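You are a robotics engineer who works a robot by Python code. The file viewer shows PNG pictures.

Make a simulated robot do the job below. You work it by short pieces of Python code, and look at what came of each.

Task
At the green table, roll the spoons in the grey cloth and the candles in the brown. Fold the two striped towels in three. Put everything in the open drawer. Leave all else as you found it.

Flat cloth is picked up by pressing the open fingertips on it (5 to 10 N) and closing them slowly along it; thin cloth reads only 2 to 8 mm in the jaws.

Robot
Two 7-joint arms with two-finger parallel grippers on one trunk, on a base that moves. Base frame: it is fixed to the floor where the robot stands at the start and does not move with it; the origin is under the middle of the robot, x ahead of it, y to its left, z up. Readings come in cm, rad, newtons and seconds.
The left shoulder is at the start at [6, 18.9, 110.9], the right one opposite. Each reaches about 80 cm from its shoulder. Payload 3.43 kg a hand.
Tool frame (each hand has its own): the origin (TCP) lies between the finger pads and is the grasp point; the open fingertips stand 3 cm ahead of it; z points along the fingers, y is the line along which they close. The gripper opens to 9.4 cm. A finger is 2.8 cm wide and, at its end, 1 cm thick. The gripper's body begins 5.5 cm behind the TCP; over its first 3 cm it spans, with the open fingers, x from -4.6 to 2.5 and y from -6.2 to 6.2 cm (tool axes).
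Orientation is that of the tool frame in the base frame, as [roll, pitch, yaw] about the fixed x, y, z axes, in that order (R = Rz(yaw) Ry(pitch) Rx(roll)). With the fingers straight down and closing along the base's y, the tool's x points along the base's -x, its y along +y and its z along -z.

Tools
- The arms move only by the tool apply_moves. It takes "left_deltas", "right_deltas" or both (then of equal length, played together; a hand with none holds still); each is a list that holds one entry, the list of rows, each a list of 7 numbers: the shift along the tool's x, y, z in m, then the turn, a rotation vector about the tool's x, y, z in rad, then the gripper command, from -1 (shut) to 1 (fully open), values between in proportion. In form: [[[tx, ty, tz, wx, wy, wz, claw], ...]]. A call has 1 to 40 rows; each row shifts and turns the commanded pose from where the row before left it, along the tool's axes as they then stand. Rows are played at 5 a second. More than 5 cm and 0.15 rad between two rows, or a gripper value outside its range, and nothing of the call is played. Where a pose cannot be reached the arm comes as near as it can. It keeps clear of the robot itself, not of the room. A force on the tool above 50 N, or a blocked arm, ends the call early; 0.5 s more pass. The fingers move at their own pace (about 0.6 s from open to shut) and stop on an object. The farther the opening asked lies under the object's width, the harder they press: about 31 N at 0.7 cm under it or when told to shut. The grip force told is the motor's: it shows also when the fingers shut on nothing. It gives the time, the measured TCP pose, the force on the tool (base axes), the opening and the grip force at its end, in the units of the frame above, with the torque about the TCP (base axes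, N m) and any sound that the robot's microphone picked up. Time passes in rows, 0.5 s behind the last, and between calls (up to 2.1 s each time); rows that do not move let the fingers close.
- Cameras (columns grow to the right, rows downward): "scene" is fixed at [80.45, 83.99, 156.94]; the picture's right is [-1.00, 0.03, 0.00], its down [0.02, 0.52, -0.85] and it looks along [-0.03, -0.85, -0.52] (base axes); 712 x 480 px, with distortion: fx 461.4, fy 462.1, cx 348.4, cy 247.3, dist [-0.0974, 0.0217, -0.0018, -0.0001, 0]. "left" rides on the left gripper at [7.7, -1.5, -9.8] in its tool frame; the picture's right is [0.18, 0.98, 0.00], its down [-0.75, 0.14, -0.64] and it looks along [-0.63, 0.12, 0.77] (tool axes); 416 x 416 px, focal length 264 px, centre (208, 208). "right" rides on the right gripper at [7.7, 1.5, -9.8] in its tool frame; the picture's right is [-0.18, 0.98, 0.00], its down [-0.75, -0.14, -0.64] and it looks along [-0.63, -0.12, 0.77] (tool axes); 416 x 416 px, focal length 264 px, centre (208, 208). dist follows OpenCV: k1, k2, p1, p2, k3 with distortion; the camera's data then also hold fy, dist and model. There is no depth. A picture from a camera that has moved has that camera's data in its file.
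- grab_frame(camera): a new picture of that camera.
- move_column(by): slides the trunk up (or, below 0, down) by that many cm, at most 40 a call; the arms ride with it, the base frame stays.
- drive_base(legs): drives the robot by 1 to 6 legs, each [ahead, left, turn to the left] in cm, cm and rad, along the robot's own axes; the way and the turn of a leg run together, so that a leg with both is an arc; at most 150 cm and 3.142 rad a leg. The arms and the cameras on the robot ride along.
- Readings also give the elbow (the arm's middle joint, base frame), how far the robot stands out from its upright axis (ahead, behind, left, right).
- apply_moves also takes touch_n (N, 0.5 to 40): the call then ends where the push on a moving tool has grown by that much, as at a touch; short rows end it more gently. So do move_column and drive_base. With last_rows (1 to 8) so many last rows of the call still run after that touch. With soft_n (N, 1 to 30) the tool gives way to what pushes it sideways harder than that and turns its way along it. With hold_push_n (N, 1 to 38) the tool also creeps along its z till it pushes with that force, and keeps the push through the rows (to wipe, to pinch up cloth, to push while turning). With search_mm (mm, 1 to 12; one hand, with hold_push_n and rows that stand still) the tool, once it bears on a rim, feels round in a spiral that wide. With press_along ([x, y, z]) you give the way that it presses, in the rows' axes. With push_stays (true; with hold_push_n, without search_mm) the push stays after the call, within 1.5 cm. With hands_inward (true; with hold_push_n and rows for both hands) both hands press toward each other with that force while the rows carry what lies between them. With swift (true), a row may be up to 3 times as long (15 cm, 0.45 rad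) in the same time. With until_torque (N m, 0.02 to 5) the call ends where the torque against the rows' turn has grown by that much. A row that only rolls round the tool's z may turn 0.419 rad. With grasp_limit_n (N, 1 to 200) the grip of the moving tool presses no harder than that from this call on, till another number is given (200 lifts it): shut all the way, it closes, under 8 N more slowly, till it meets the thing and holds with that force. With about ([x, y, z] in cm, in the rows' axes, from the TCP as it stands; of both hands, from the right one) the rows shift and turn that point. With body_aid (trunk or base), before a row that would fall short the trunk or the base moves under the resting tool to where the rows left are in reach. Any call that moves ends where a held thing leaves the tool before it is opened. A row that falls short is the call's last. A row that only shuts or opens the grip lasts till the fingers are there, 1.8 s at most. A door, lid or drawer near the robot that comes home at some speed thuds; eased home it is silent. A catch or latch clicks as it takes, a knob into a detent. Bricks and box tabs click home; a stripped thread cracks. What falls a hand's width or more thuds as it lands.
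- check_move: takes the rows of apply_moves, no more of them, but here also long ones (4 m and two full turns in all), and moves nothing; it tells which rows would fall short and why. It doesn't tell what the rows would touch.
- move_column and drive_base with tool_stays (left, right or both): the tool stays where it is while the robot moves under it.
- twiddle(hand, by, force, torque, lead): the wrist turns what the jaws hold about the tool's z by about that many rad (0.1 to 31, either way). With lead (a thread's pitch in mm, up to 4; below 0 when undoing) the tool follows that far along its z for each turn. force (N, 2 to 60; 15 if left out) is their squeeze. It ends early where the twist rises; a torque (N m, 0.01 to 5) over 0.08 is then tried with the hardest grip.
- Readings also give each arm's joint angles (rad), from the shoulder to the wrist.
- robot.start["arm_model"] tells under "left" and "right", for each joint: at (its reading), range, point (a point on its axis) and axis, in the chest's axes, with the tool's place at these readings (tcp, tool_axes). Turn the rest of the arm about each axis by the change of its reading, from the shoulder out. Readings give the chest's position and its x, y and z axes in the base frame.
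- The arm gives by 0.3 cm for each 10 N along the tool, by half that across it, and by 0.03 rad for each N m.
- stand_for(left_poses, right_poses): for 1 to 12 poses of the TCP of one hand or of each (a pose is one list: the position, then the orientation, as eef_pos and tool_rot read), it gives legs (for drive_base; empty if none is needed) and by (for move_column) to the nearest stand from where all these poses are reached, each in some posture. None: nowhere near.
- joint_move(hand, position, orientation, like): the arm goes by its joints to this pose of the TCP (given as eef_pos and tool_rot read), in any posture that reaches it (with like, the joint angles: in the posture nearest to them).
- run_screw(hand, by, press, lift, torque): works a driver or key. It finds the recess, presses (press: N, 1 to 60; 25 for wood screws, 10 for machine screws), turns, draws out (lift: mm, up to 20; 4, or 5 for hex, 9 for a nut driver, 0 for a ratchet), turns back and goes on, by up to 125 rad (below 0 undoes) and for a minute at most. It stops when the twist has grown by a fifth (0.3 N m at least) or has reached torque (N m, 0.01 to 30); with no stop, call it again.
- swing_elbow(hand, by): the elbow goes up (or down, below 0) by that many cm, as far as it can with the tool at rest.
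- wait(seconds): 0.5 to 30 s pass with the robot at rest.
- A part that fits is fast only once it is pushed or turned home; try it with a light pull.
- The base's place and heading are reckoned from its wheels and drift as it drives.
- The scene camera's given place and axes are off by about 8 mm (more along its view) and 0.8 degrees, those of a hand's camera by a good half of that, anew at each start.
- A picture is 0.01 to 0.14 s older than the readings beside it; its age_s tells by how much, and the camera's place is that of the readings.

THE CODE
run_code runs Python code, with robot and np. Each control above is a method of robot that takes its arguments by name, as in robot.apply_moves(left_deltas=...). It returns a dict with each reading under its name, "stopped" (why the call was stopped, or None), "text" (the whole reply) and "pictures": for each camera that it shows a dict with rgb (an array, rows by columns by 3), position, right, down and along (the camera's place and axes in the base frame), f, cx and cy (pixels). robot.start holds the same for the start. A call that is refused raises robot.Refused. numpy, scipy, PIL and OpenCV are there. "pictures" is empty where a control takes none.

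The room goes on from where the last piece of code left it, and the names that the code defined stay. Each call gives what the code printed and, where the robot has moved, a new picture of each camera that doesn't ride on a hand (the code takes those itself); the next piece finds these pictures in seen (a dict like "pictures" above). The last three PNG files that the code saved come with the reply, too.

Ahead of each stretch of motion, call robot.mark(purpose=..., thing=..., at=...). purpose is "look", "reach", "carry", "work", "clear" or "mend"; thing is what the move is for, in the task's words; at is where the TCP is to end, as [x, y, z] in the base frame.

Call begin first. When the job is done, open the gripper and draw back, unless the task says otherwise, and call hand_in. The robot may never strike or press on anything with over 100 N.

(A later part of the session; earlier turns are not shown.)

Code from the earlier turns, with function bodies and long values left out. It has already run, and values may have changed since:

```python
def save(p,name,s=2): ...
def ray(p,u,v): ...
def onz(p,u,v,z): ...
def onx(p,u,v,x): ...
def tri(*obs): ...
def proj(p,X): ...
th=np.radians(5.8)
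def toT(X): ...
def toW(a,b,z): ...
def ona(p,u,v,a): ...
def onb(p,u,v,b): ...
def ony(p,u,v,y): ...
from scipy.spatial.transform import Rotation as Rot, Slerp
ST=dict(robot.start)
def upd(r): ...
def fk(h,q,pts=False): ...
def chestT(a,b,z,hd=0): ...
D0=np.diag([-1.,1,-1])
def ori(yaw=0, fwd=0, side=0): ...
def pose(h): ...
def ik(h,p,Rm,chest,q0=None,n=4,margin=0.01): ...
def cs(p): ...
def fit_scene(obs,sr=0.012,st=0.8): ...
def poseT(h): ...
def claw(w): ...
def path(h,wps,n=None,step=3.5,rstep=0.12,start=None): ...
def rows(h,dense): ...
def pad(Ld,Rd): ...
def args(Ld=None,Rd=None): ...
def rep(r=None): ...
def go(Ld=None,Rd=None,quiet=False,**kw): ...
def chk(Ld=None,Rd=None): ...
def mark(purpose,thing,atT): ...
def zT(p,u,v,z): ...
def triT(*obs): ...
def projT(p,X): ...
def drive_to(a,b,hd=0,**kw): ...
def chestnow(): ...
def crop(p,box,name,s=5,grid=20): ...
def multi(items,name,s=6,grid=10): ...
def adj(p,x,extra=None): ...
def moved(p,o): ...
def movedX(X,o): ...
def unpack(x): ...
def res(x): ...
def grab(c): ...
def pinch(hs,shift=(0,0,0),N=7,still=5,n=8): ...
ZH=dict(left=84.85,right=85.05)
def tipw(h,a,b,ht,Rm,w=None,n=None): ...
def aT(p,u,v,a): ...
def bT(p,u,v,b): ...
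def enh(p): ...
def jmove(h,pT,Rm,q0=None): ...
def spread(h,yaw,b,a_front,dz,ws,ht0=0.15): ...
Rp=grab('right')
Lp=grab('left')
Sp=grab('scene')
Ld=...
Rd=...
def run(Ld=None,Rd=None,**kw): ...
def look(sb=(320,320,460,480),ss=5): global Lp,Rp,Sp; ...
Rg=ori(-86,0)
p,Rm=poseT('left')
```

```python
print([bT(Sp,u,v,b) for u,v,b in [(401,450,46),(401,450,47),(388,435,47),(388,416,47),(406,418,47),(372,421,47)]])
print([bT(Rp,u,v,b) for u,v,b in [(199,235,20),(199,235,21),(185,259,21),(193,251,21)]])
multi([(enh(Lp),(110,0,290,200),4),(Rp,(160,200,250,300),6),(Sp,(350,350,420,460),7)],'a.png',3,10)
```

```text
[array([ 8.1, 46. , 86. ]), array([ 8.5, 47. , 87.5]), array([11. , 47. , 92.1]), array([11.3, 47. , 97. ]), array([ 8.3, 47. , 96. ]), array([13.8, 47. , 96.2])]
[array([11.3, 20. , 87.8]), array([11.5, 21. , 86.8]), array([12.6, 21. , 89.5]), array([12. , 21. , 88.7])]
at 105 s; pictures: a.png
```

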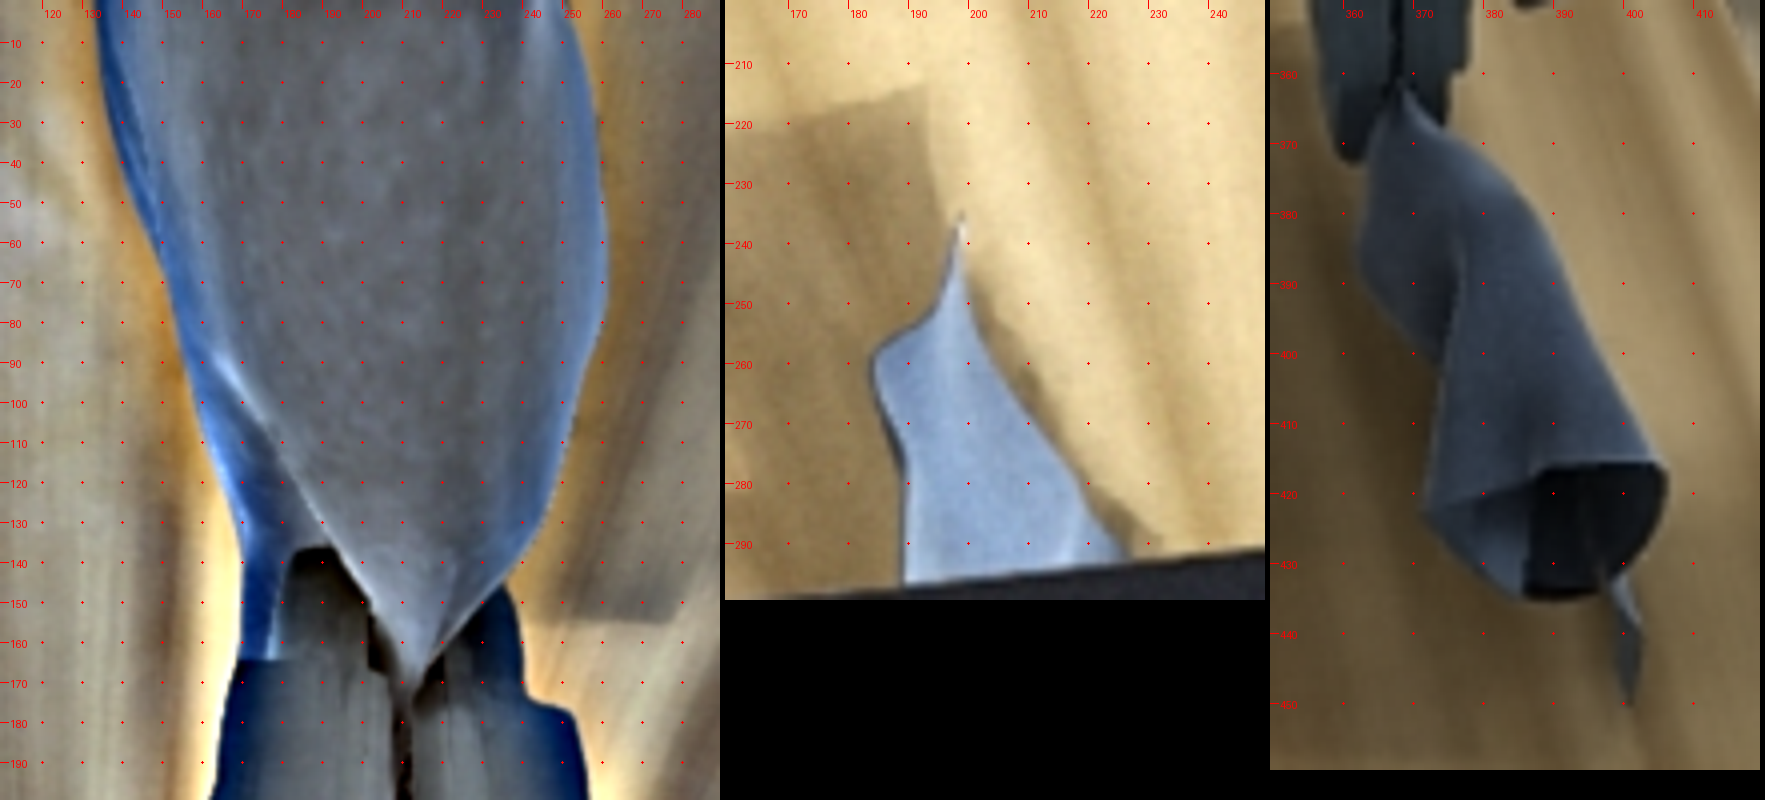

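```python
mark('carry','spoon roll',(-16,25,86))
drive_to(-56.5,24.5,3.4)
rep()
Ld=path('left',[tipw('left',-15.5,25.2,-1.0,ori(-90,0),0,6)])
Rd=path('right',[((-17,-4,97),ori(90,0),None,4)])
Ld=path('left',[(None,None,0,1)])+Ld
run(Ld,Rd)
look((400,280,620,480),4)
```

```text
leg [-21.78   0.13  -0.  ]
base T [-56.6  24.5   0. ] 4.0 None
left T [-9.64 33.62 97.72] z [-0. -0. -1.] y [ 1.    0.04 -0.  ] open 0.67 grip 26.4 F [ 0.   0.1 -1.5] q [-0.3   0.94 -0.17  1.82  0.    0.55 -1.3 ]
right T [-12.97  11.13  94.94] z [-0. -0. -1.] y [-1.   -0.01  0.  ] open 9.41 grip 0.1 F [-0.   0.5  0.1] q [-0.08  0.7   0.22  1.9  -0.01  0.32 -1.42]
left T [-15.42  25.18  86.78] z [-0.  0. -1.] y [ 1. -0. -0.] open 0.67 grip 26.8 F [ 0.1  0.2 -1.4] q [-0.53  1.13 -0.05  1.78 -0.    0.28 -1.1 ]
right T [-16.87  -4.07  96.93] z [-0.  0. -1.] y [-1.  0.  0.] open 9.41 grip 0.0 F [0.  0.4 0. ] q [ 0.36  0.58  0.26  2.01 -0.    0.3  -1.86]
at 113 s; pictures: scene, a.png, b.png
```

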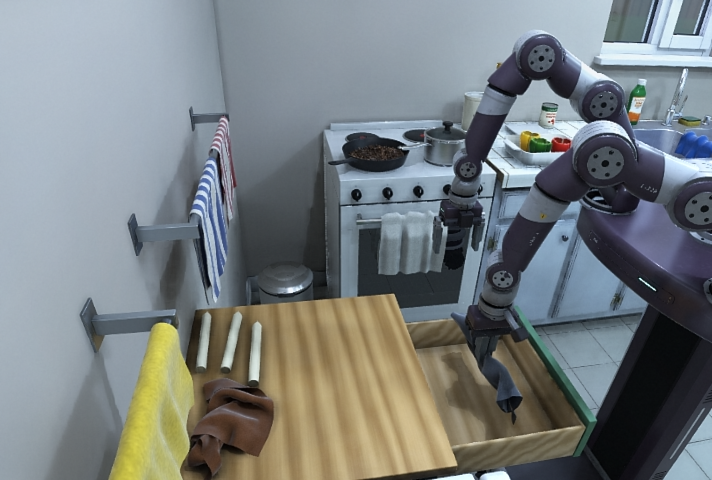

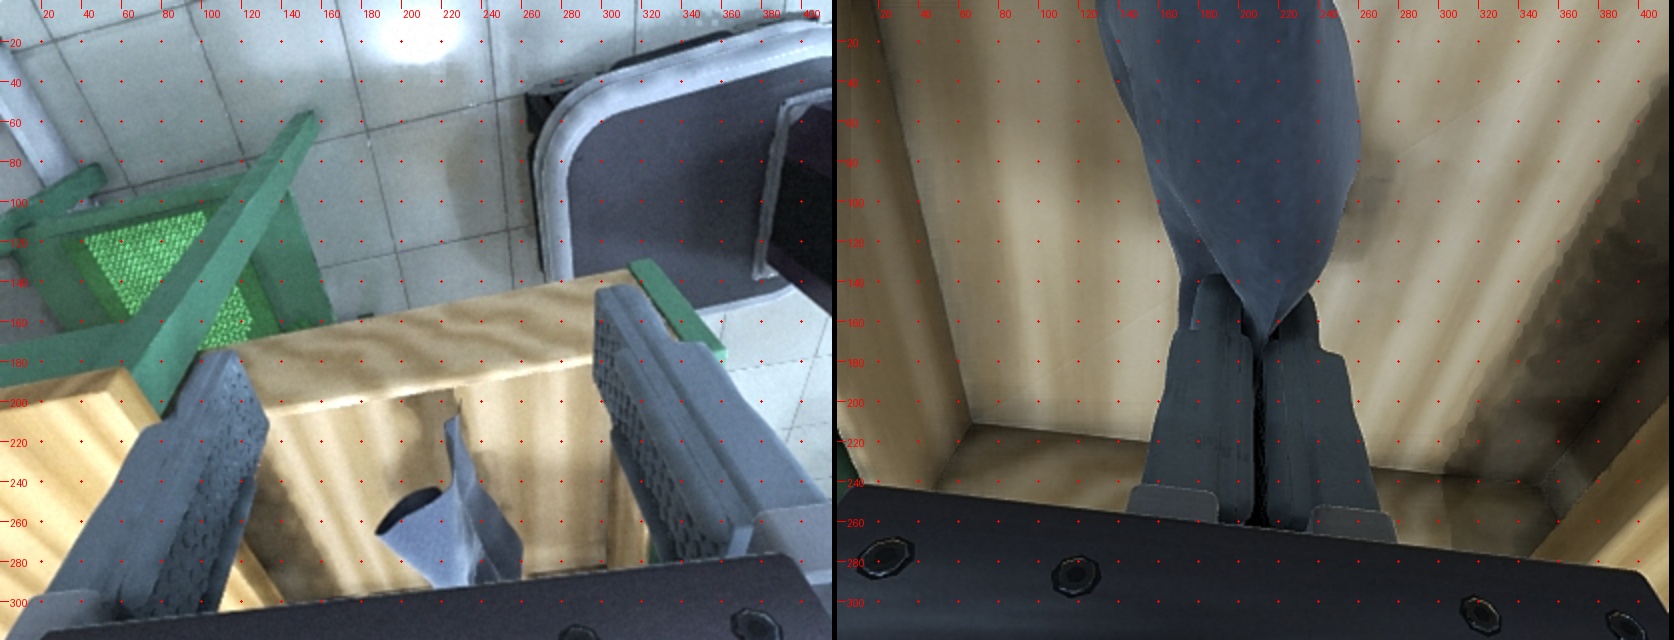

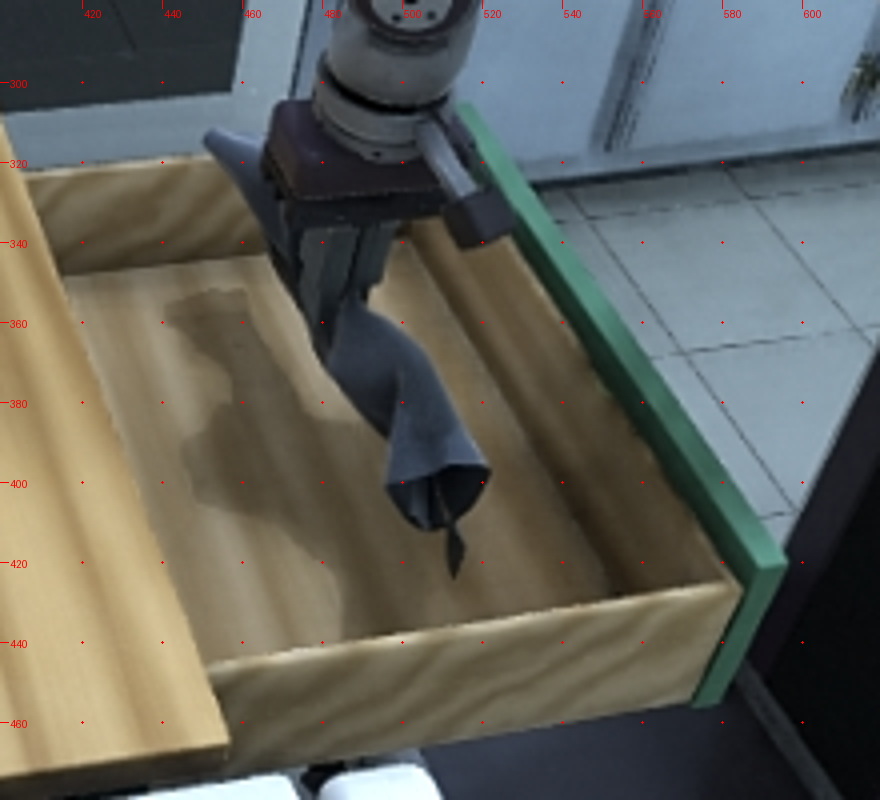

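```python
print('floor corner',triT((Lp,66.5,210.5),(Sp,501.5,338)))
for z in (72,72.6,73.2): print(z,[zT(Lp,u,v,z) for u,v in [(66.5,210.5),(25,45),(155,220),(352,241)]],[zT(Rp,u,v,z) for u,v in [(303,215),(303,282),(250,287)]],[zT(Sp,u,v,z) for u,v in [(501.5,338),(555,427)]])
print('tail ends',triT((Rp,229,205),(Sp,470,345))[0], bT(Rp,229,205,11.5),bT(Sp,513,424,37.5))
print('table corner',zT(Rp,61,183,85))
multi([(Rp,(175,190,275,300),8),(Sp,(485,380,535,435),14)],'a.png',3,10)
```

```text
floor corner (array([-30.95,   5.32,  69.73]), [0.79, 0.79])
72 [array([-29.76,   8.56,  72.  ]), array([-30.25,  26.07,  72.  ]), array([-19.11,   8.91,  72.  ]), array([ 7.31,  9.8 , 72.  ])] [array([-28.89,  19.87,  72.  ]), array([-29.63,  39.51,  72.  ]), array([-18.18,  39.26,  72.  ])] [array([-29.54,   6.57,  72.  ]), array([-30.15,  35.87,  72.  ])]
72.6 [array([-29.44,   9.14,  72.6 ]), array([-29.92,  26.22,  72.6 ]), array([-19.05,   9.48,  72.6 ]), array([ 6.71, 10.35, 72.6 ])] [array([-28.71,  19.31,  72.6 ]), array([-29.44,  38.61,  72.6 ]), array([-18.18,  38.36,  72.6 ])] [array([-29.16,   7.19,  72.6 ]), array([-29.77,  36.27,  72.6 ])]
73.2 [array([-29.12,   9.73,  73.2 ]), array([-29.58,  26.38,  73.2 ]), array([-18.99,  10.06,  73.2 ]), array([ 6.12, 10.91, 73.2 ])] [array([-28.52,  18.75,  73.2 ]), array([-29.24,  37.7 ,  73.2 ]), array([-18.18,  37.46,  73.2 ])] [array([-28.78,   7.8 ,  73.2 ]), array([-29.39,  36.68,  73.2 ])]
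tail ends [-17.37  12.22  76.19] [-17.   11.5  76.8] [-18.2  37.5  77.5]
table corner [-1.81 -0.73 85.  ]
at 113 s; pictures: a.png
```

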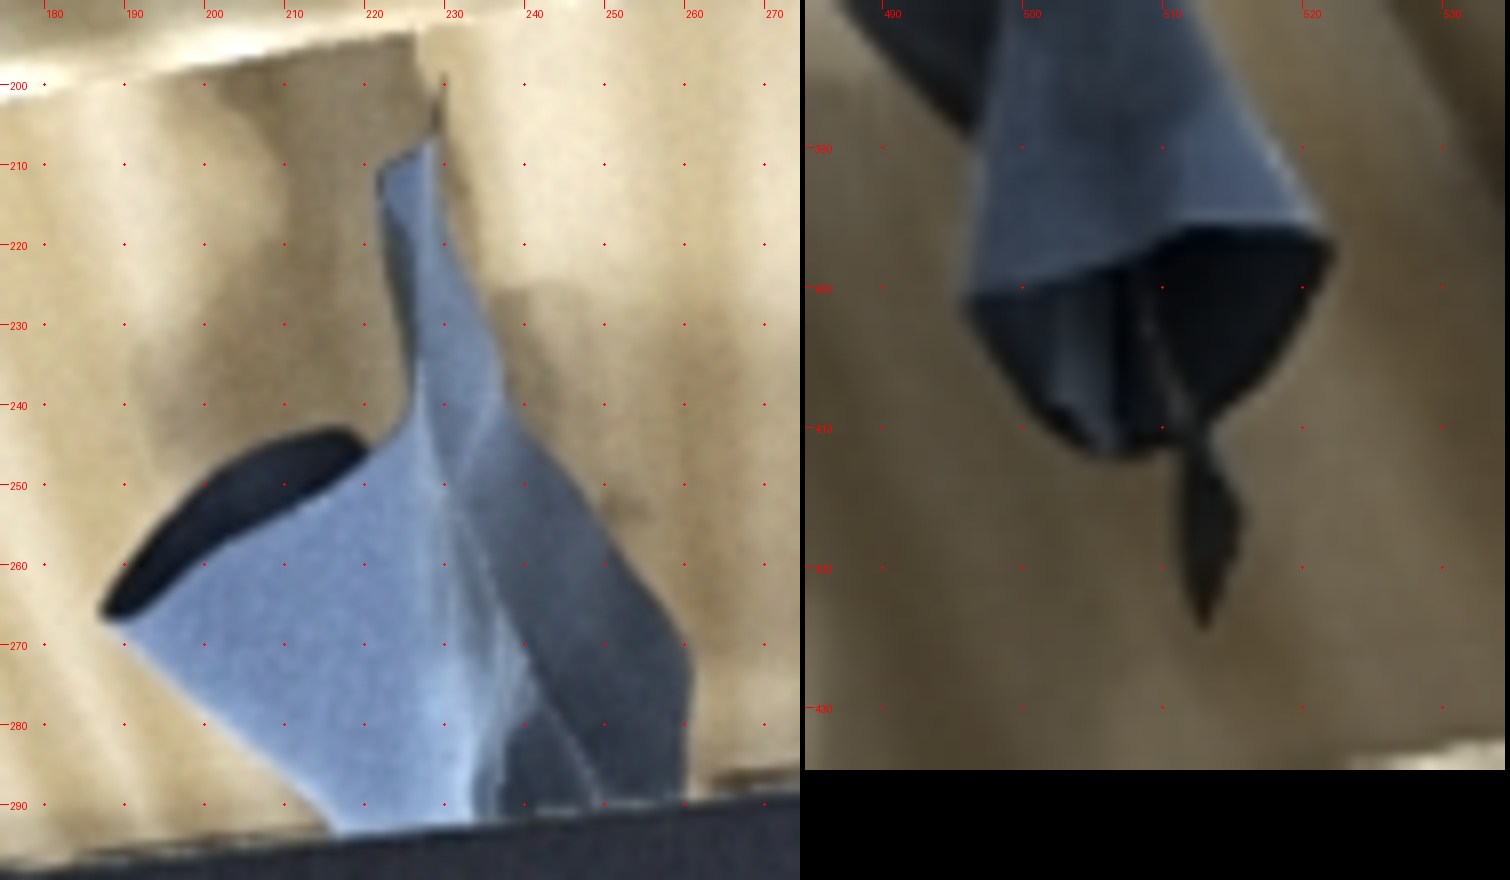

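```python
def tz(h,a,b,z,Rm,w=None,n=None): return tipw(h,a,b,z-ZH[h],Rm,w,n)
mark('carry','spoon roll',(-24.5,25,75.5))
Ld=path('left',[tz('left',-16,25,79.5,ori(-90,0),0,2),tz('left',-18,25,77.8,ori(-90,-4),0,2),tz('left',-20.7,25,76,ori(-90,-10),0,2),tz('left',-23.3,25,74.7,ori(-90,-17),0,2),tz('left',-25.3,25,73.8,ori(-90,-25),0,2)])
r=run(Ld,None,quiet=True)
if r is not None:
    r=run(path('left',[tz('left',-25.8,25,71.8,ori(-90,-27),0,6)]),None,touch_n=2.5)
print(poseT('left')[0]+3*poseT('left')[1][:,2])
look((440,300,620,460),5)
```

```text
STOPPED stopped in row 6 (left hand): the force on the tool changed by as much as was asked; the commanded pose now lies on the row's line, as far along as the tool got
left T [-24.39  25.03  74.84] z [-0.45 -0.   -0.89] y [ 0.89 -0.   -0.45] open 0.67 grip 26.8 F [-0.1 -0.2 -0.3] q [-0.53  1.54 -0.02  1.4   0.34  0.66 -1.42]
right T [-16.87  -4.11  96.92] z [-0.  0. -1.] y [-1.  0.  0.] open 9.41 grip 0.3 F [-0.2  0.4 -0.1] q [ 0.36  0.58  0.26  2.01 -0.    0.3  -1.86]
[-25.72396031  25.02708596  72.15530992]
at 120 s; pictures: scene, a.png, b.png
```

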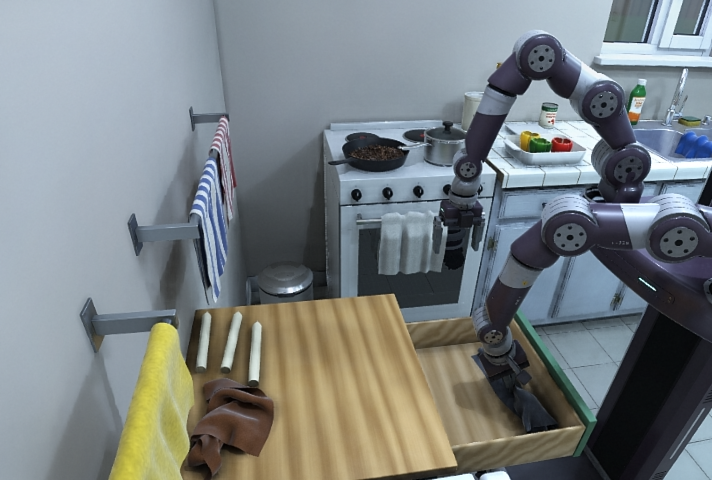

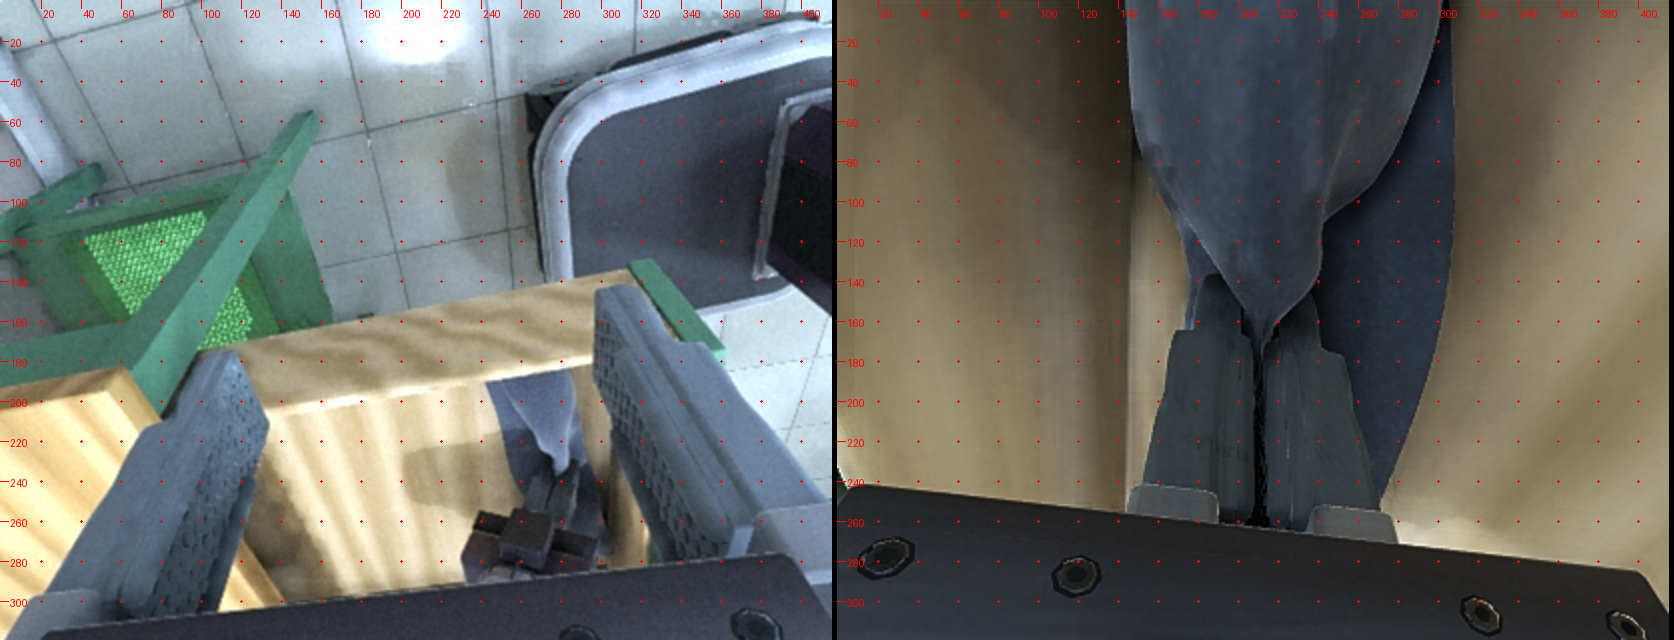

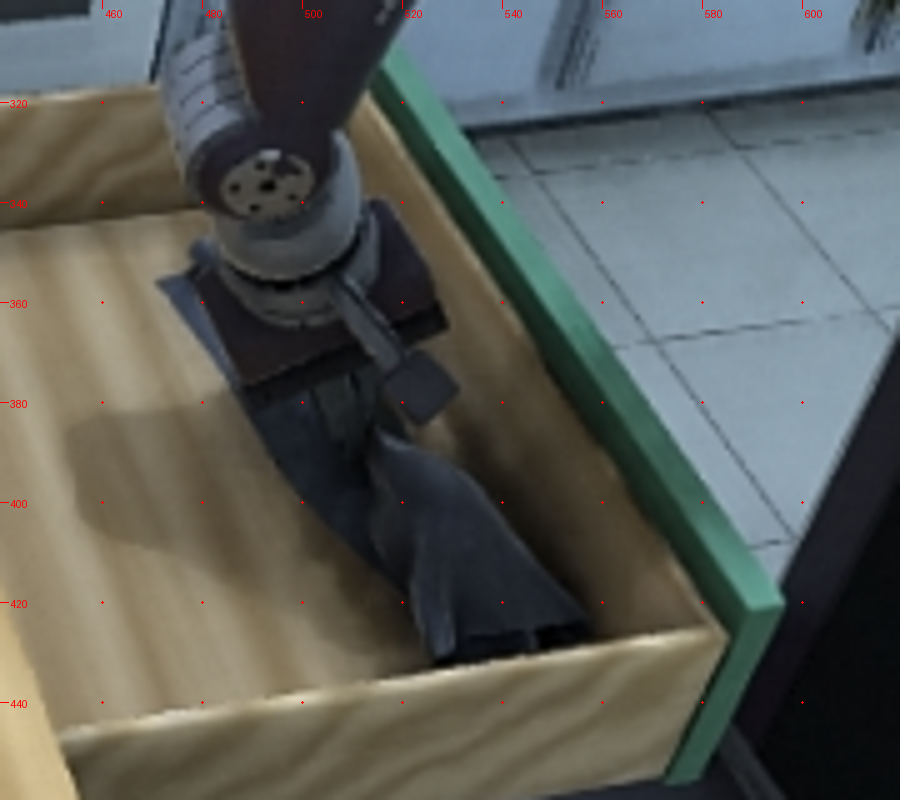

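```python
mark('clear','spoon roll',(-14,28,97))
Rr_=ori(-90,-27)
Ld=path('left',[tz('left',-25.6,25,72.9,Rr_,2.8,3),tz('left',-23.6,25,77,Rr_,2.8,3),tz('left',-21,27,86,ori(-90,-12),3.5,4)])
run(Ld,None)
look((440,300,620,460),5)
```

```text
left T [-20.41  27.01  89.02] z [-0.21 -0.   -0.98] y [ 0.98  0.   -0.21] open 3.47 grip 0.2 F [0.1 0.2 0. ] q [-0.5   1.02  0.02  1.83  0.21  0.46 -1.34]
right T [-16.9   -4.08  96.94] z [-0.  0. -1.] y [-1.  0.  0.] open 9.41 grip 0.0 F [-0.4  0.4  0.3] q [ 0.36  0.58  0.26  2.01 -0.    0.3  -1.86]
at 123 s; pictures: scene, a.png, b.png
```

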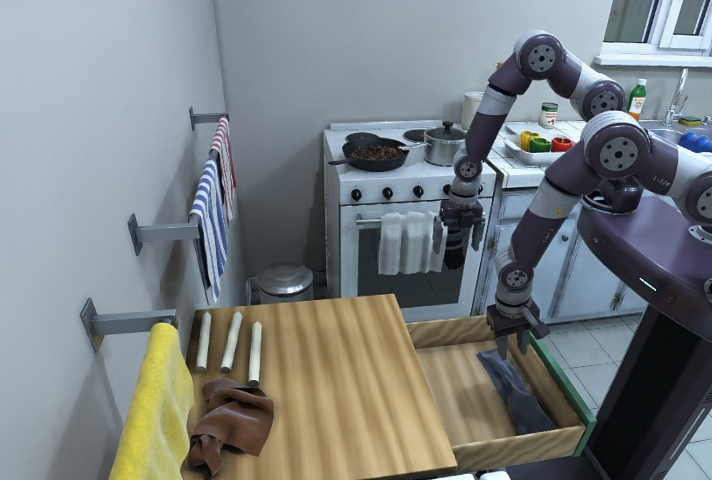

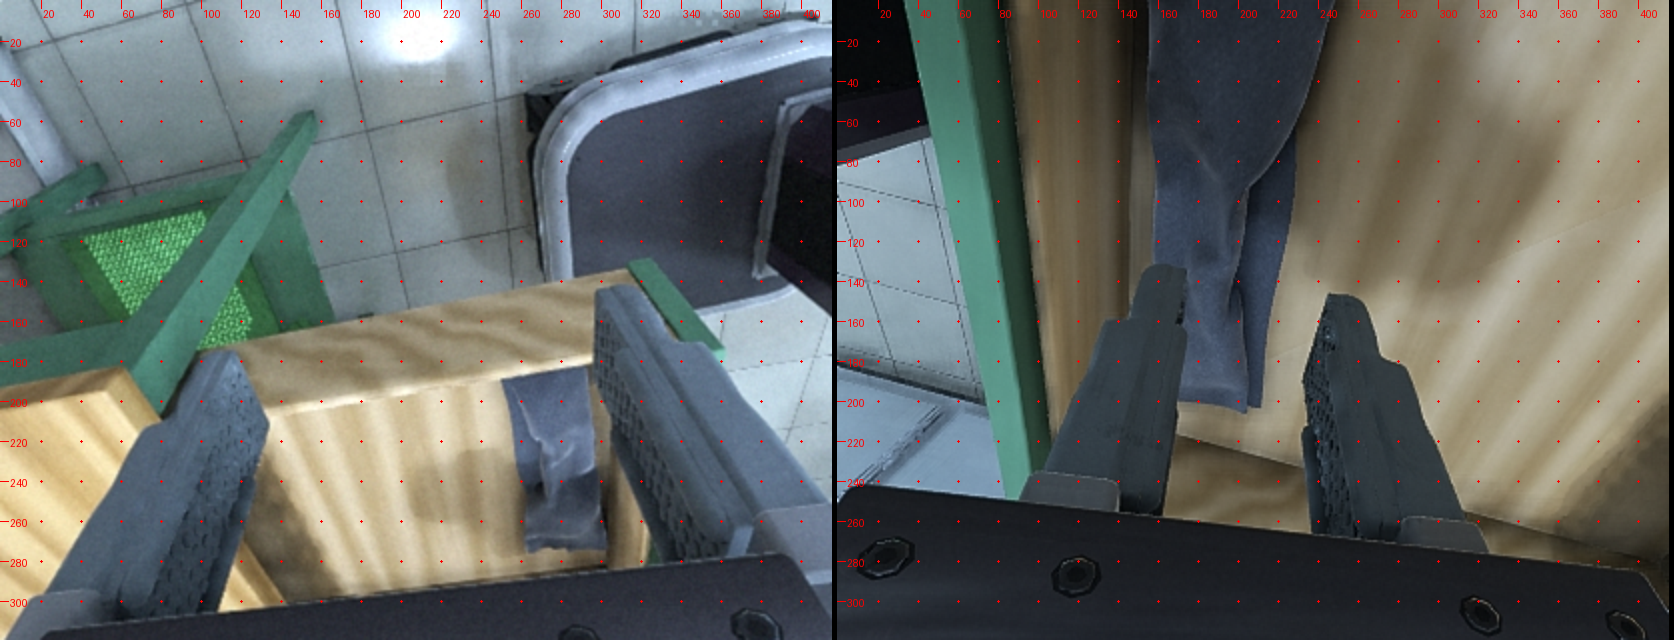

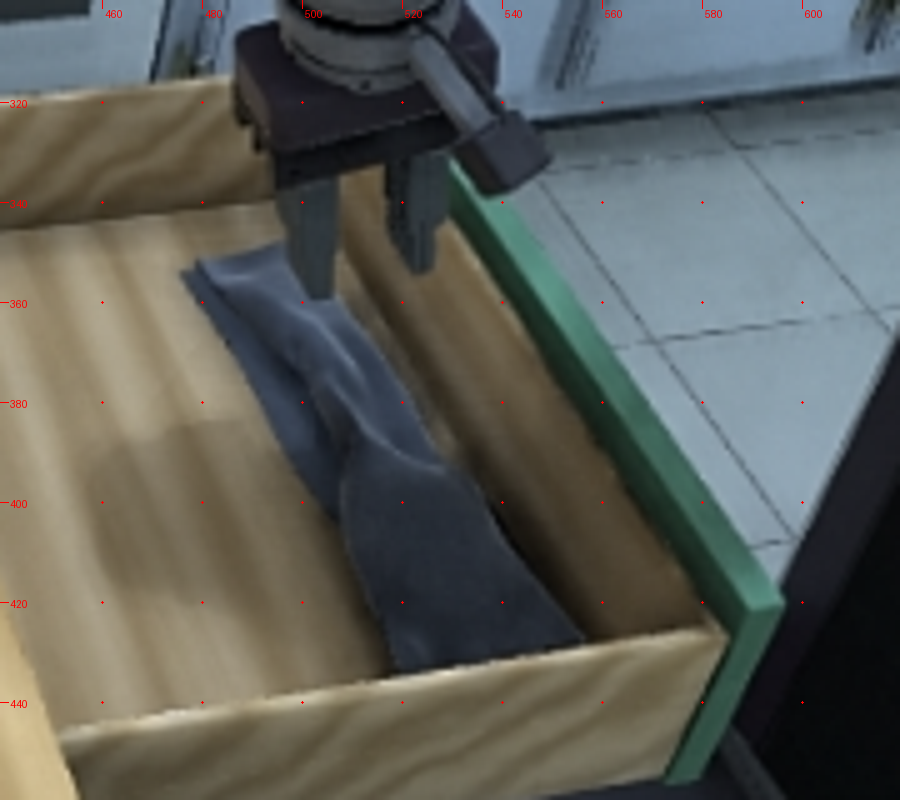

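```python
Rp0=Rp
print('base outline',[zT(Rp,u,v,22) for u,v in [(268,120),(267,80),(290,45),(340,22),(400,8)]],'leg',[zT(Rp,u,v,z) for u,v,z in [(156,57,0),(128,100,22),(140,90,22)]])
print(ST['stands out'],toT([*ST['robot x, y, heading'][:2],0]))
Ld=path('left',[((-16,32,101),ori(-45,5),3.5,7)])
Rd=path('right',[((-17,2,101),ori(45,0),4,7)])
mark('reach','brown cloth',(15,0,101))
run(Ld,Rd,quiet=True)
def legs_to(pts,**kw):
    x,y,t=ST['robot x, y, heading'];legs=[]
    for a,b,hd in pts:
        W=toW(a,b,0);dt=th+np.radians(hd)-t;d=np.array([W[0]-x,W[1]-y]);c,s=np.cos(t+dt/2),np.sin(t+dt/2)
        k=1 if abs(dt)<1e-3 else (dt/2)/np.sin(dt/2)
        legs.append([float(k*(c*d[0]+s*d[1])),float(k*(-s*d[0]+c*d[1])),float(dt)]);x,y,t=W[0],W[1],t+dt
    print(np.round(legs,2));r=upd(robot.drive_base(legs=legs,**kw));x,y,t=ST['robot x, y, heading']
    print('base T',toT([x,y,0]).round(1),round(np.degrees(t-th),1),r.get('stopped'));return r
legs_to([(-38,-6.5,0)])
rep()
look((380,200,712,480),3)
```

```text
base outline [array([-31.53,  22.91,  22.  ]), array([-31.76,  10.76,  22.  ]), array([-38.36,   2.98,  22.  ]), array([-51.16,   0.13,  22.  ]), array([-65.79,  -0.09,  22.  ])] leg [array([3.06, 1.87, 0.  ]), array([10.7 ,  8.61, 22.  ]), array([ 6.05,  6.51, 22.  ])]
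[46.0, 26.0, 28.0, 41.0] [-56.64413216  24.49966718   0.        ]
[[ 17.56 -31.64  -0.07]]
base T [-38.5  -7.1   0. ] -0.2 None
left T [  3.04  -2.42 100.93] z [ 0.09 -0.   -1.  ] y [0.75 0.65 0.07] open 3.47 grip 0.1 F [0.1 0.2 0.1] q [-0.4   0.64 -0.01  2.09 -0.1   0.34 -0.36]
right T [-1.0000e-02 -3.2230e+01  1.0094e+02] z [-0. -0. -1.] y [-0.65  0.76  0.  ] open 4.0 grip 0.1 F [-0.2  0.4 -0.1] q [ 0.18  0.45  0.24  2.09 -0.01  0.37 -0.89]
at 128 s; pictures: scene, a.png, b.png
```

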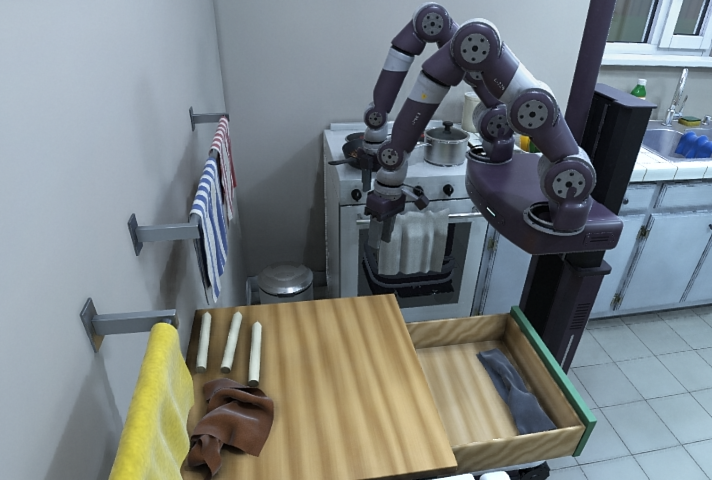

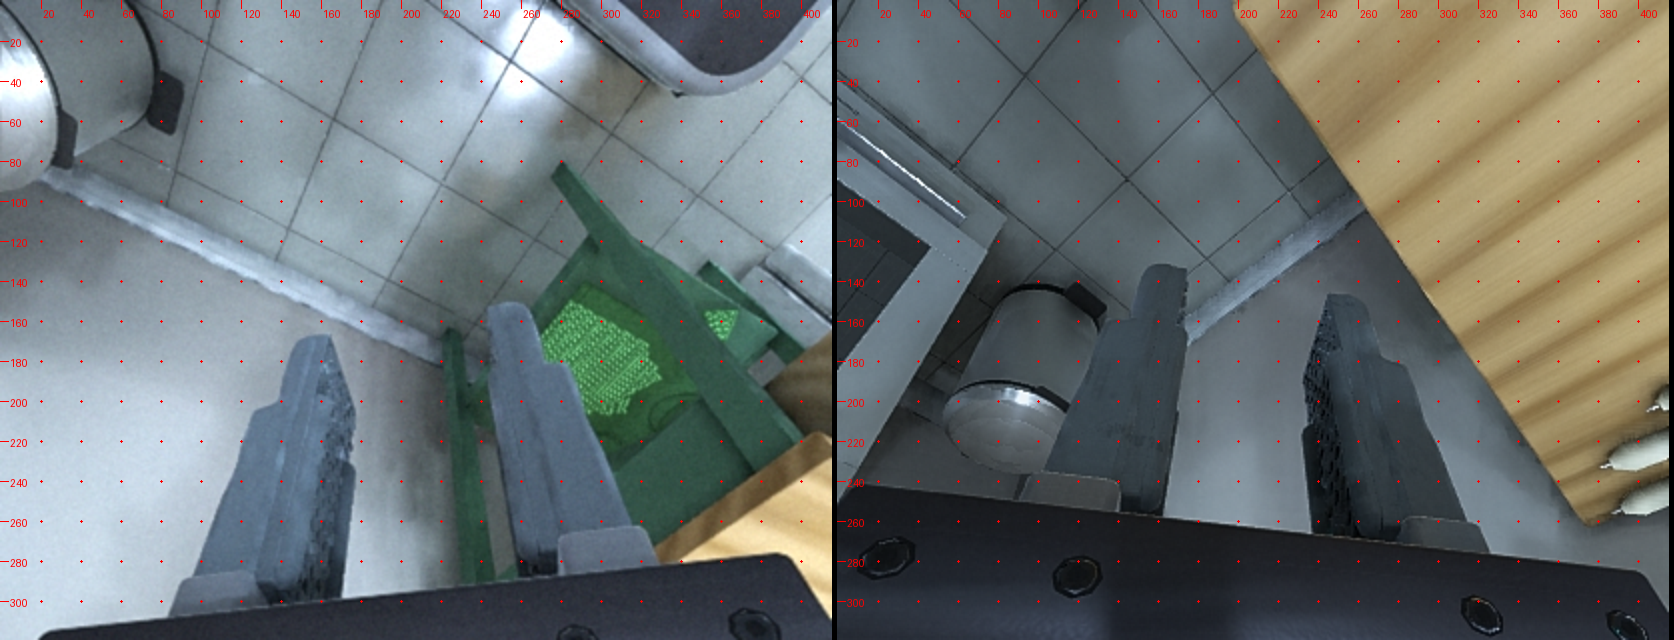

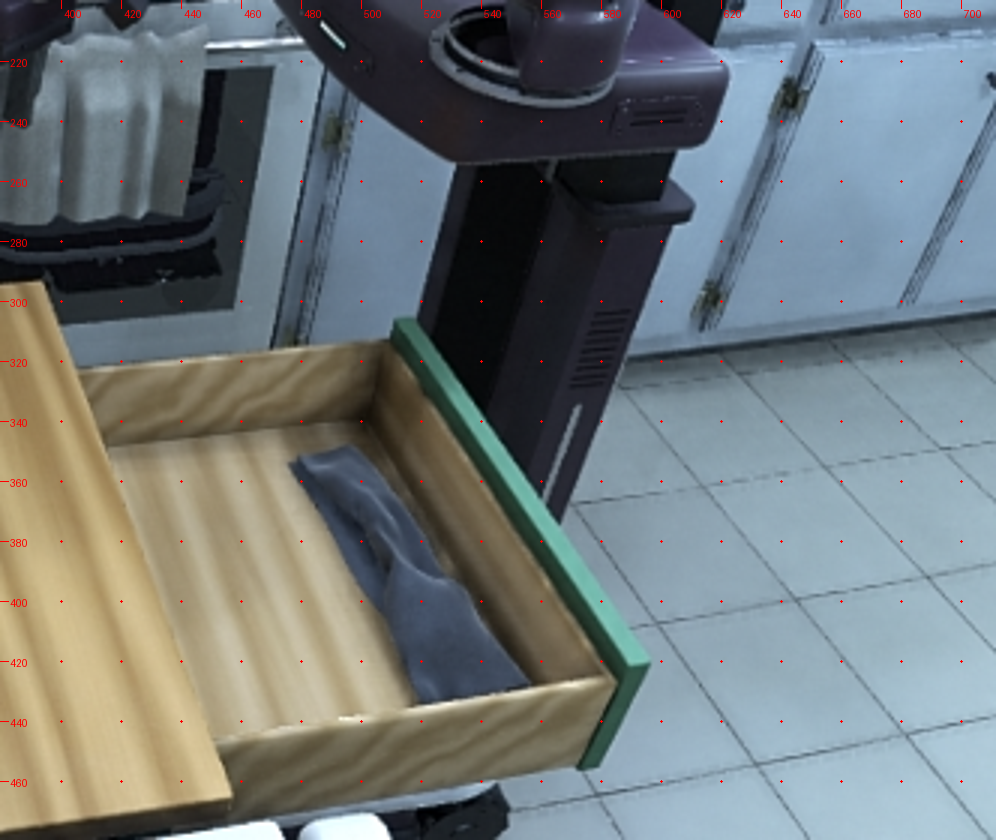

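```python
print('base front',[zT(Rp,u,v,20) for u,v in [(300,15),(335,42),(360,48)]],'leg',zT(Rp,280,83,0),zT(Rp,300,115,20))
legs_to([(-26.3,-6.5,0)])
print('table back corner',zT(Lp,375,261,84.8),'candle tips',zT(Lp,385,232,85.9),zT(Lp,390,254,85.9))
ch=chestnow();print(ch[0])
Sp=grab('scene')
crop(Sp,(175,365,290,480),'c.png',9,10)
print([zT(Sp,u,v,85) for u,v in [(258,456),(273,420),(272,400),(222,443),(210,478),(203,385),(188,463)]])
```

```text
base front [array([-15.75, -12.44,  20.  ]), array([-16.09,   0.75,  20.  ]), array([-18.72,   8.24,  20.  ])] leg [2.31 0.91 0.  ] [ 5.08  6.7  20.  ]
[[12.17  0.66  0.  ]]
base T [-25.7  -6.2   0. ] -0.0 None
table back corner [46.93  1.96 84.8 ] candle tips [37.41  5.21 85.9 ] [44.3   4.46 85.9 ]
[-25.55184809  -6.54131173 121.12      ]
[array([32.86, 43.73, 85.  ]), array([30.31, 36.32, 85.  ]), array([30.54, 31.53, 85.  ]), array([39.35, 40.48, 85.  ]), array([40.72, 47.22, 85.  ]), array([44.51, 26.37, 85.  ]), array([44.83, 44.04, 85.  ])]
at 130 s; pictures: scene, c.png
```

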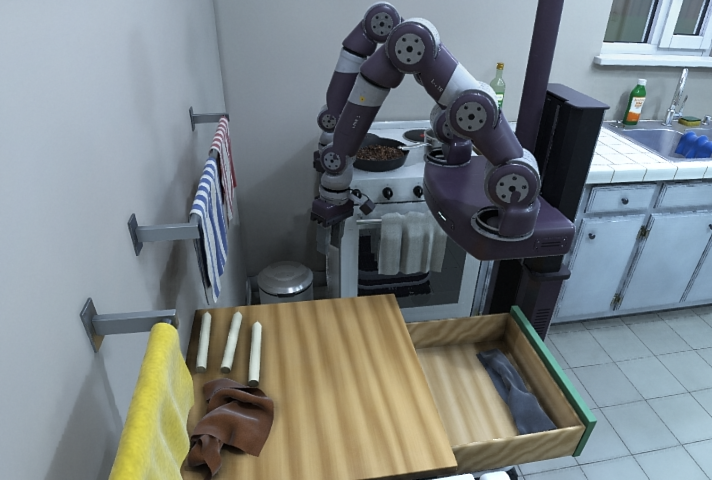

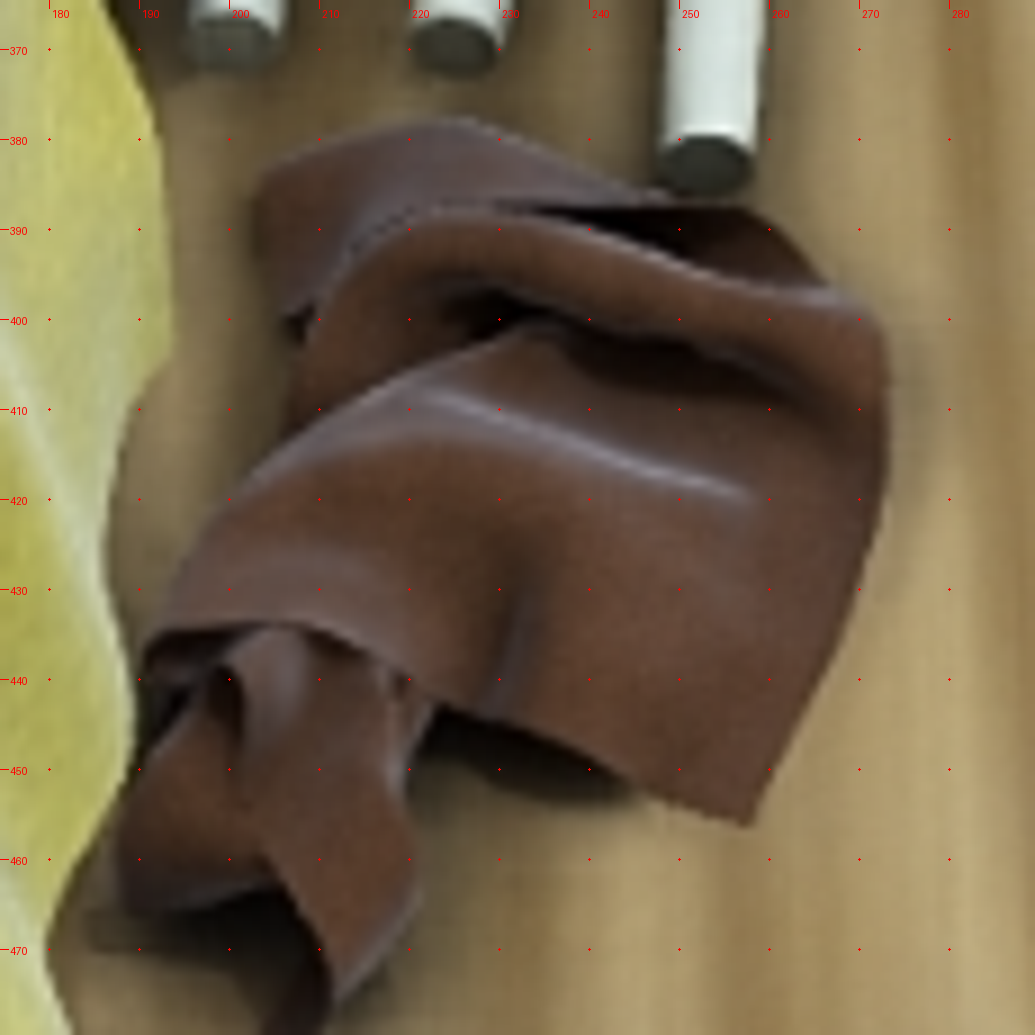

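```python
def ori2(yaw,tilt,spin=0):
    return Rot.from_euler('z',yaw,degrees=True).as_matrix()@Rot.from_euler('y',-tilt,degrees=True).as_matrix()@Rot.from_euler('z',spin,degrees=True).as_matrix()@D0
for tl in (10,14,18,22):
    Rm=ori2(25,tl);print(tl,ik('left',tipw('left',34.5,41.5,0.4,Rm)[0],Rm,chestnow(),n=1))
Rm=ori2(25,20)
mark('reach','brown cloth',(33,41,90))
Ld=path('left',[tipw('left',24,28,12,ori2(10,14),4,9),tipw('left',31.5,40,6,Rm,4,5)])
Rd=path('right',[((10,-10,101),ori(20,0),4,10)])
run(Ld,Rd)
look((150,330,330,480),6)
```

```text
10 (array([ 0.49,  1.63, -0.1 ,  0.51,  0.01,  0.93, -0.07]), 0.01)
14 (array([ 0.49,  1.47,  0.01,  0.71,  0.02,  0.71, -0.08]), 0.01)
18 (array([ 0.5 ,  1.37,  0.08,  0.84,  0.04,  0.54, -0.1 ]), 0.01)
22 (array([ 0.5 ,  1.31,  0.13,  0.93,  0.07,  0.39, -0.12]), 0.0)
left T [30.61 39.56 93.52] z [ 0.31  0.14 -0.94] y [-0.42  0.91 -0.  ] open 4.06 grip 0.1 F [ 0.2 -0.   0.4] q [ 0.5   1.15 -0.05  1.35  0.08  0.34 -0.14]
right T [ 10.06  -9.96 100.97] z [ 0.   -0.01 -1.  ] y [-0.34  0.94 -0.01] open 4.0 grip 0.0 F [-0.   0.5  0.1] q [-0.48  0.45  0.25  2.05 -0.02  0.39  0.15]
at 134 s; pictures: scene, a.png, b.png
```

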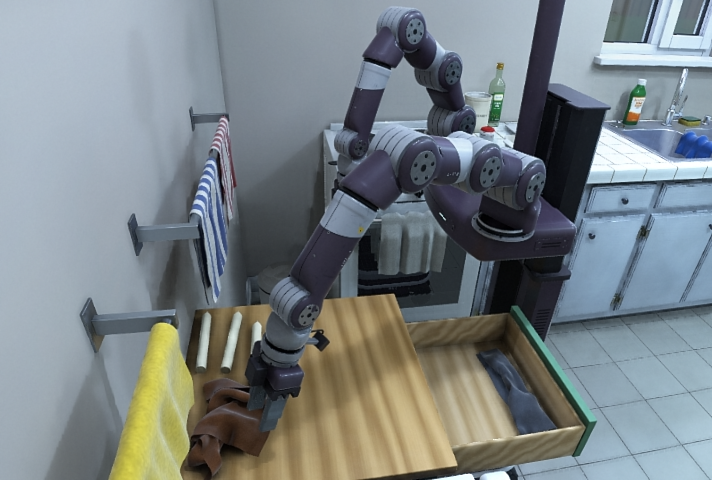

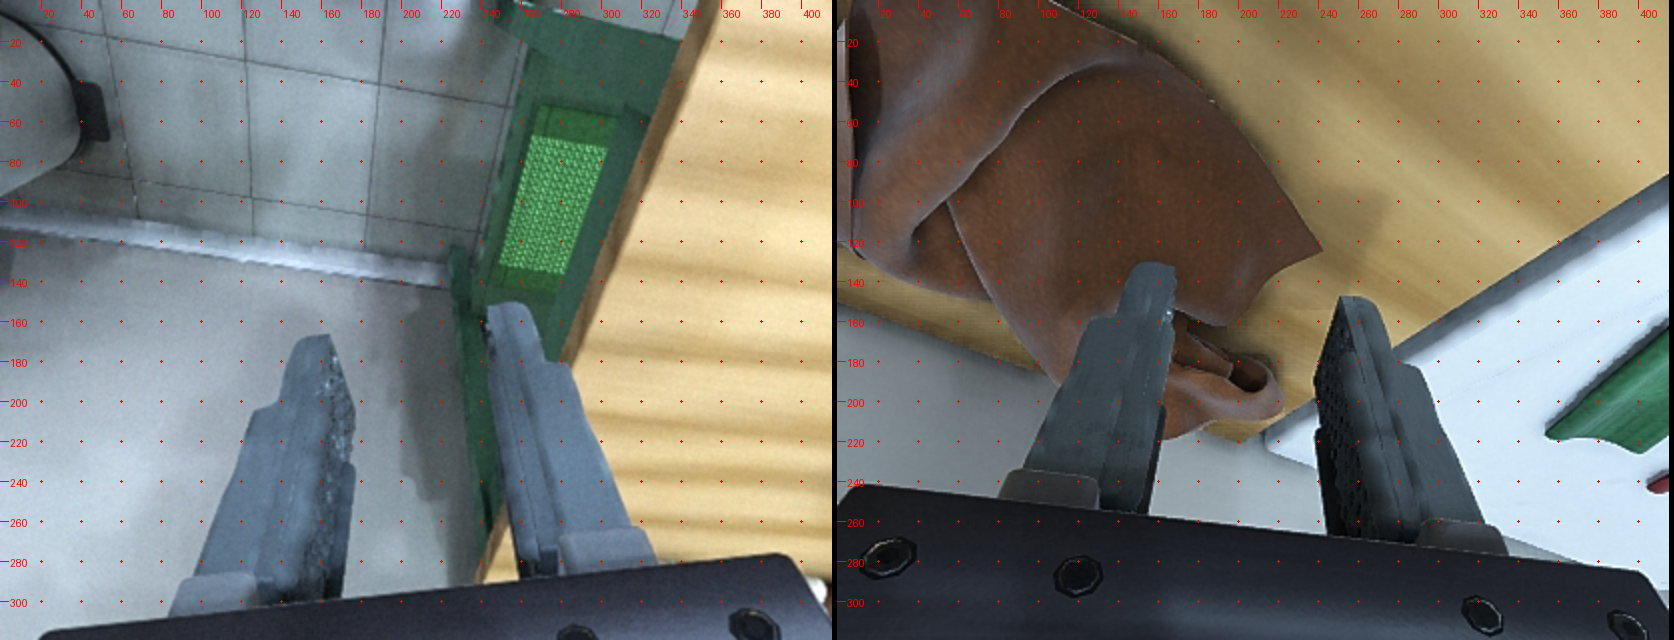

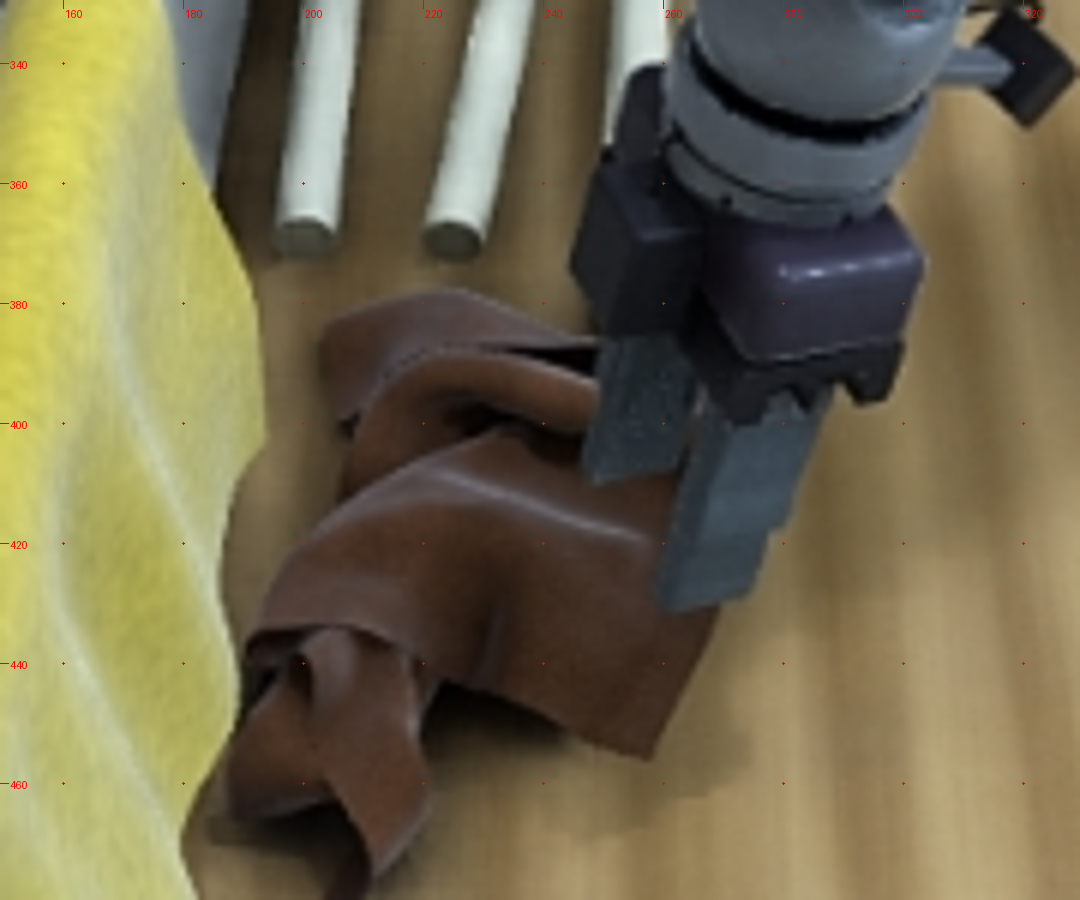

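```python
print('corner',zT(Lp,242.5,124.5,84.9),zT(Sp,258,456,84.9))
print('edges',[zT(Lp,u,v,z) for u,v,z in [(205,68,84.9),(180,45,84.9),(215,137,85.1),(195,160,86.3)]])
p,Rm=pose('left');g=ST['left_opening']/2+.13
for y,uv in ((g+.85,(267,430)),(-g,(254.5,409))):
    X=p+Rm@np.array([0,y,2.95]);print(proj(Sp,X).round(1),uv,(toT(X)-zT(Sp,*uv,X[2])).round(2))
print('BL corner',zT(Lp,203,220,84.8))
for tl in (10,12): 
    Rm=ori2(22,tl);print(tl,ik('left',tipw('left',33.5,42,0.3,Rm)[0],Rm,chestnow(),n=1))
```

```text
corner [32.27 43.34 84.9 ] [32.87 43.66 84.9 ]
edges [array([30.37, 38.71, 84.9 ]), array([30.11, 36.84, 84.9 ]), array([34.37, 42.38, 85.1 ]), array([36.38, 41.95, 86.3 ])]
[270.2 429.3] (267, 430) [-0.52 -0.1  -0.  ]
[258.1 408. ] (254.5, 409) [-0.62 -0.15  0.  ]
BL corner [46.98 49.71 84.8 ]
10 (array([ 0.51,  1.53, -0.04,  0.63,  0.03,  0.85, -0.15]), 0.02)
12 (array([ 0.51,  1.47,  0.01,  0.71,  0.04,  0.75, -0.16]), 0.01)
at 134 s; pictures: none, as the robot has not moved
```

```python
Rm=ori2(22,12)
run(path('left',[tipw('left',34.1,40.7,2.5,Rm,4,3),tipw('left',34.2,40.7,0.6,Rm,4,2)]),None,quiet=True)
mark('work','brown cloth',(33.6,40.5,88))
r=pinch(['left'],(0.2,-0.5,0),N=8,still=5,n=9)
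look((150,330,330,480),6)
```

```text
left T [34.05 40.15 87.99] z [ 0.2   0.08 -0.98] y [-0.38  0.93  0.01] open 0.2 grip 31.0 F [-0.7  1.6  8.3] q [ 0.48  1.54 -0.16  0.81  0.02  0.73 -0.11]
right T [ 10.01  -9.97 100.98] z [ 0.   -0.01 -1.  ] y [-0.34  0.94 -0.01] open 4.0 grip 0.1 F [-0.   0.5 -0.1] q [-0.48  0.45  0.25  2.05 -0.02  0.39  0.15]
at 141 s; pictures: scene, a.png, b.png
```

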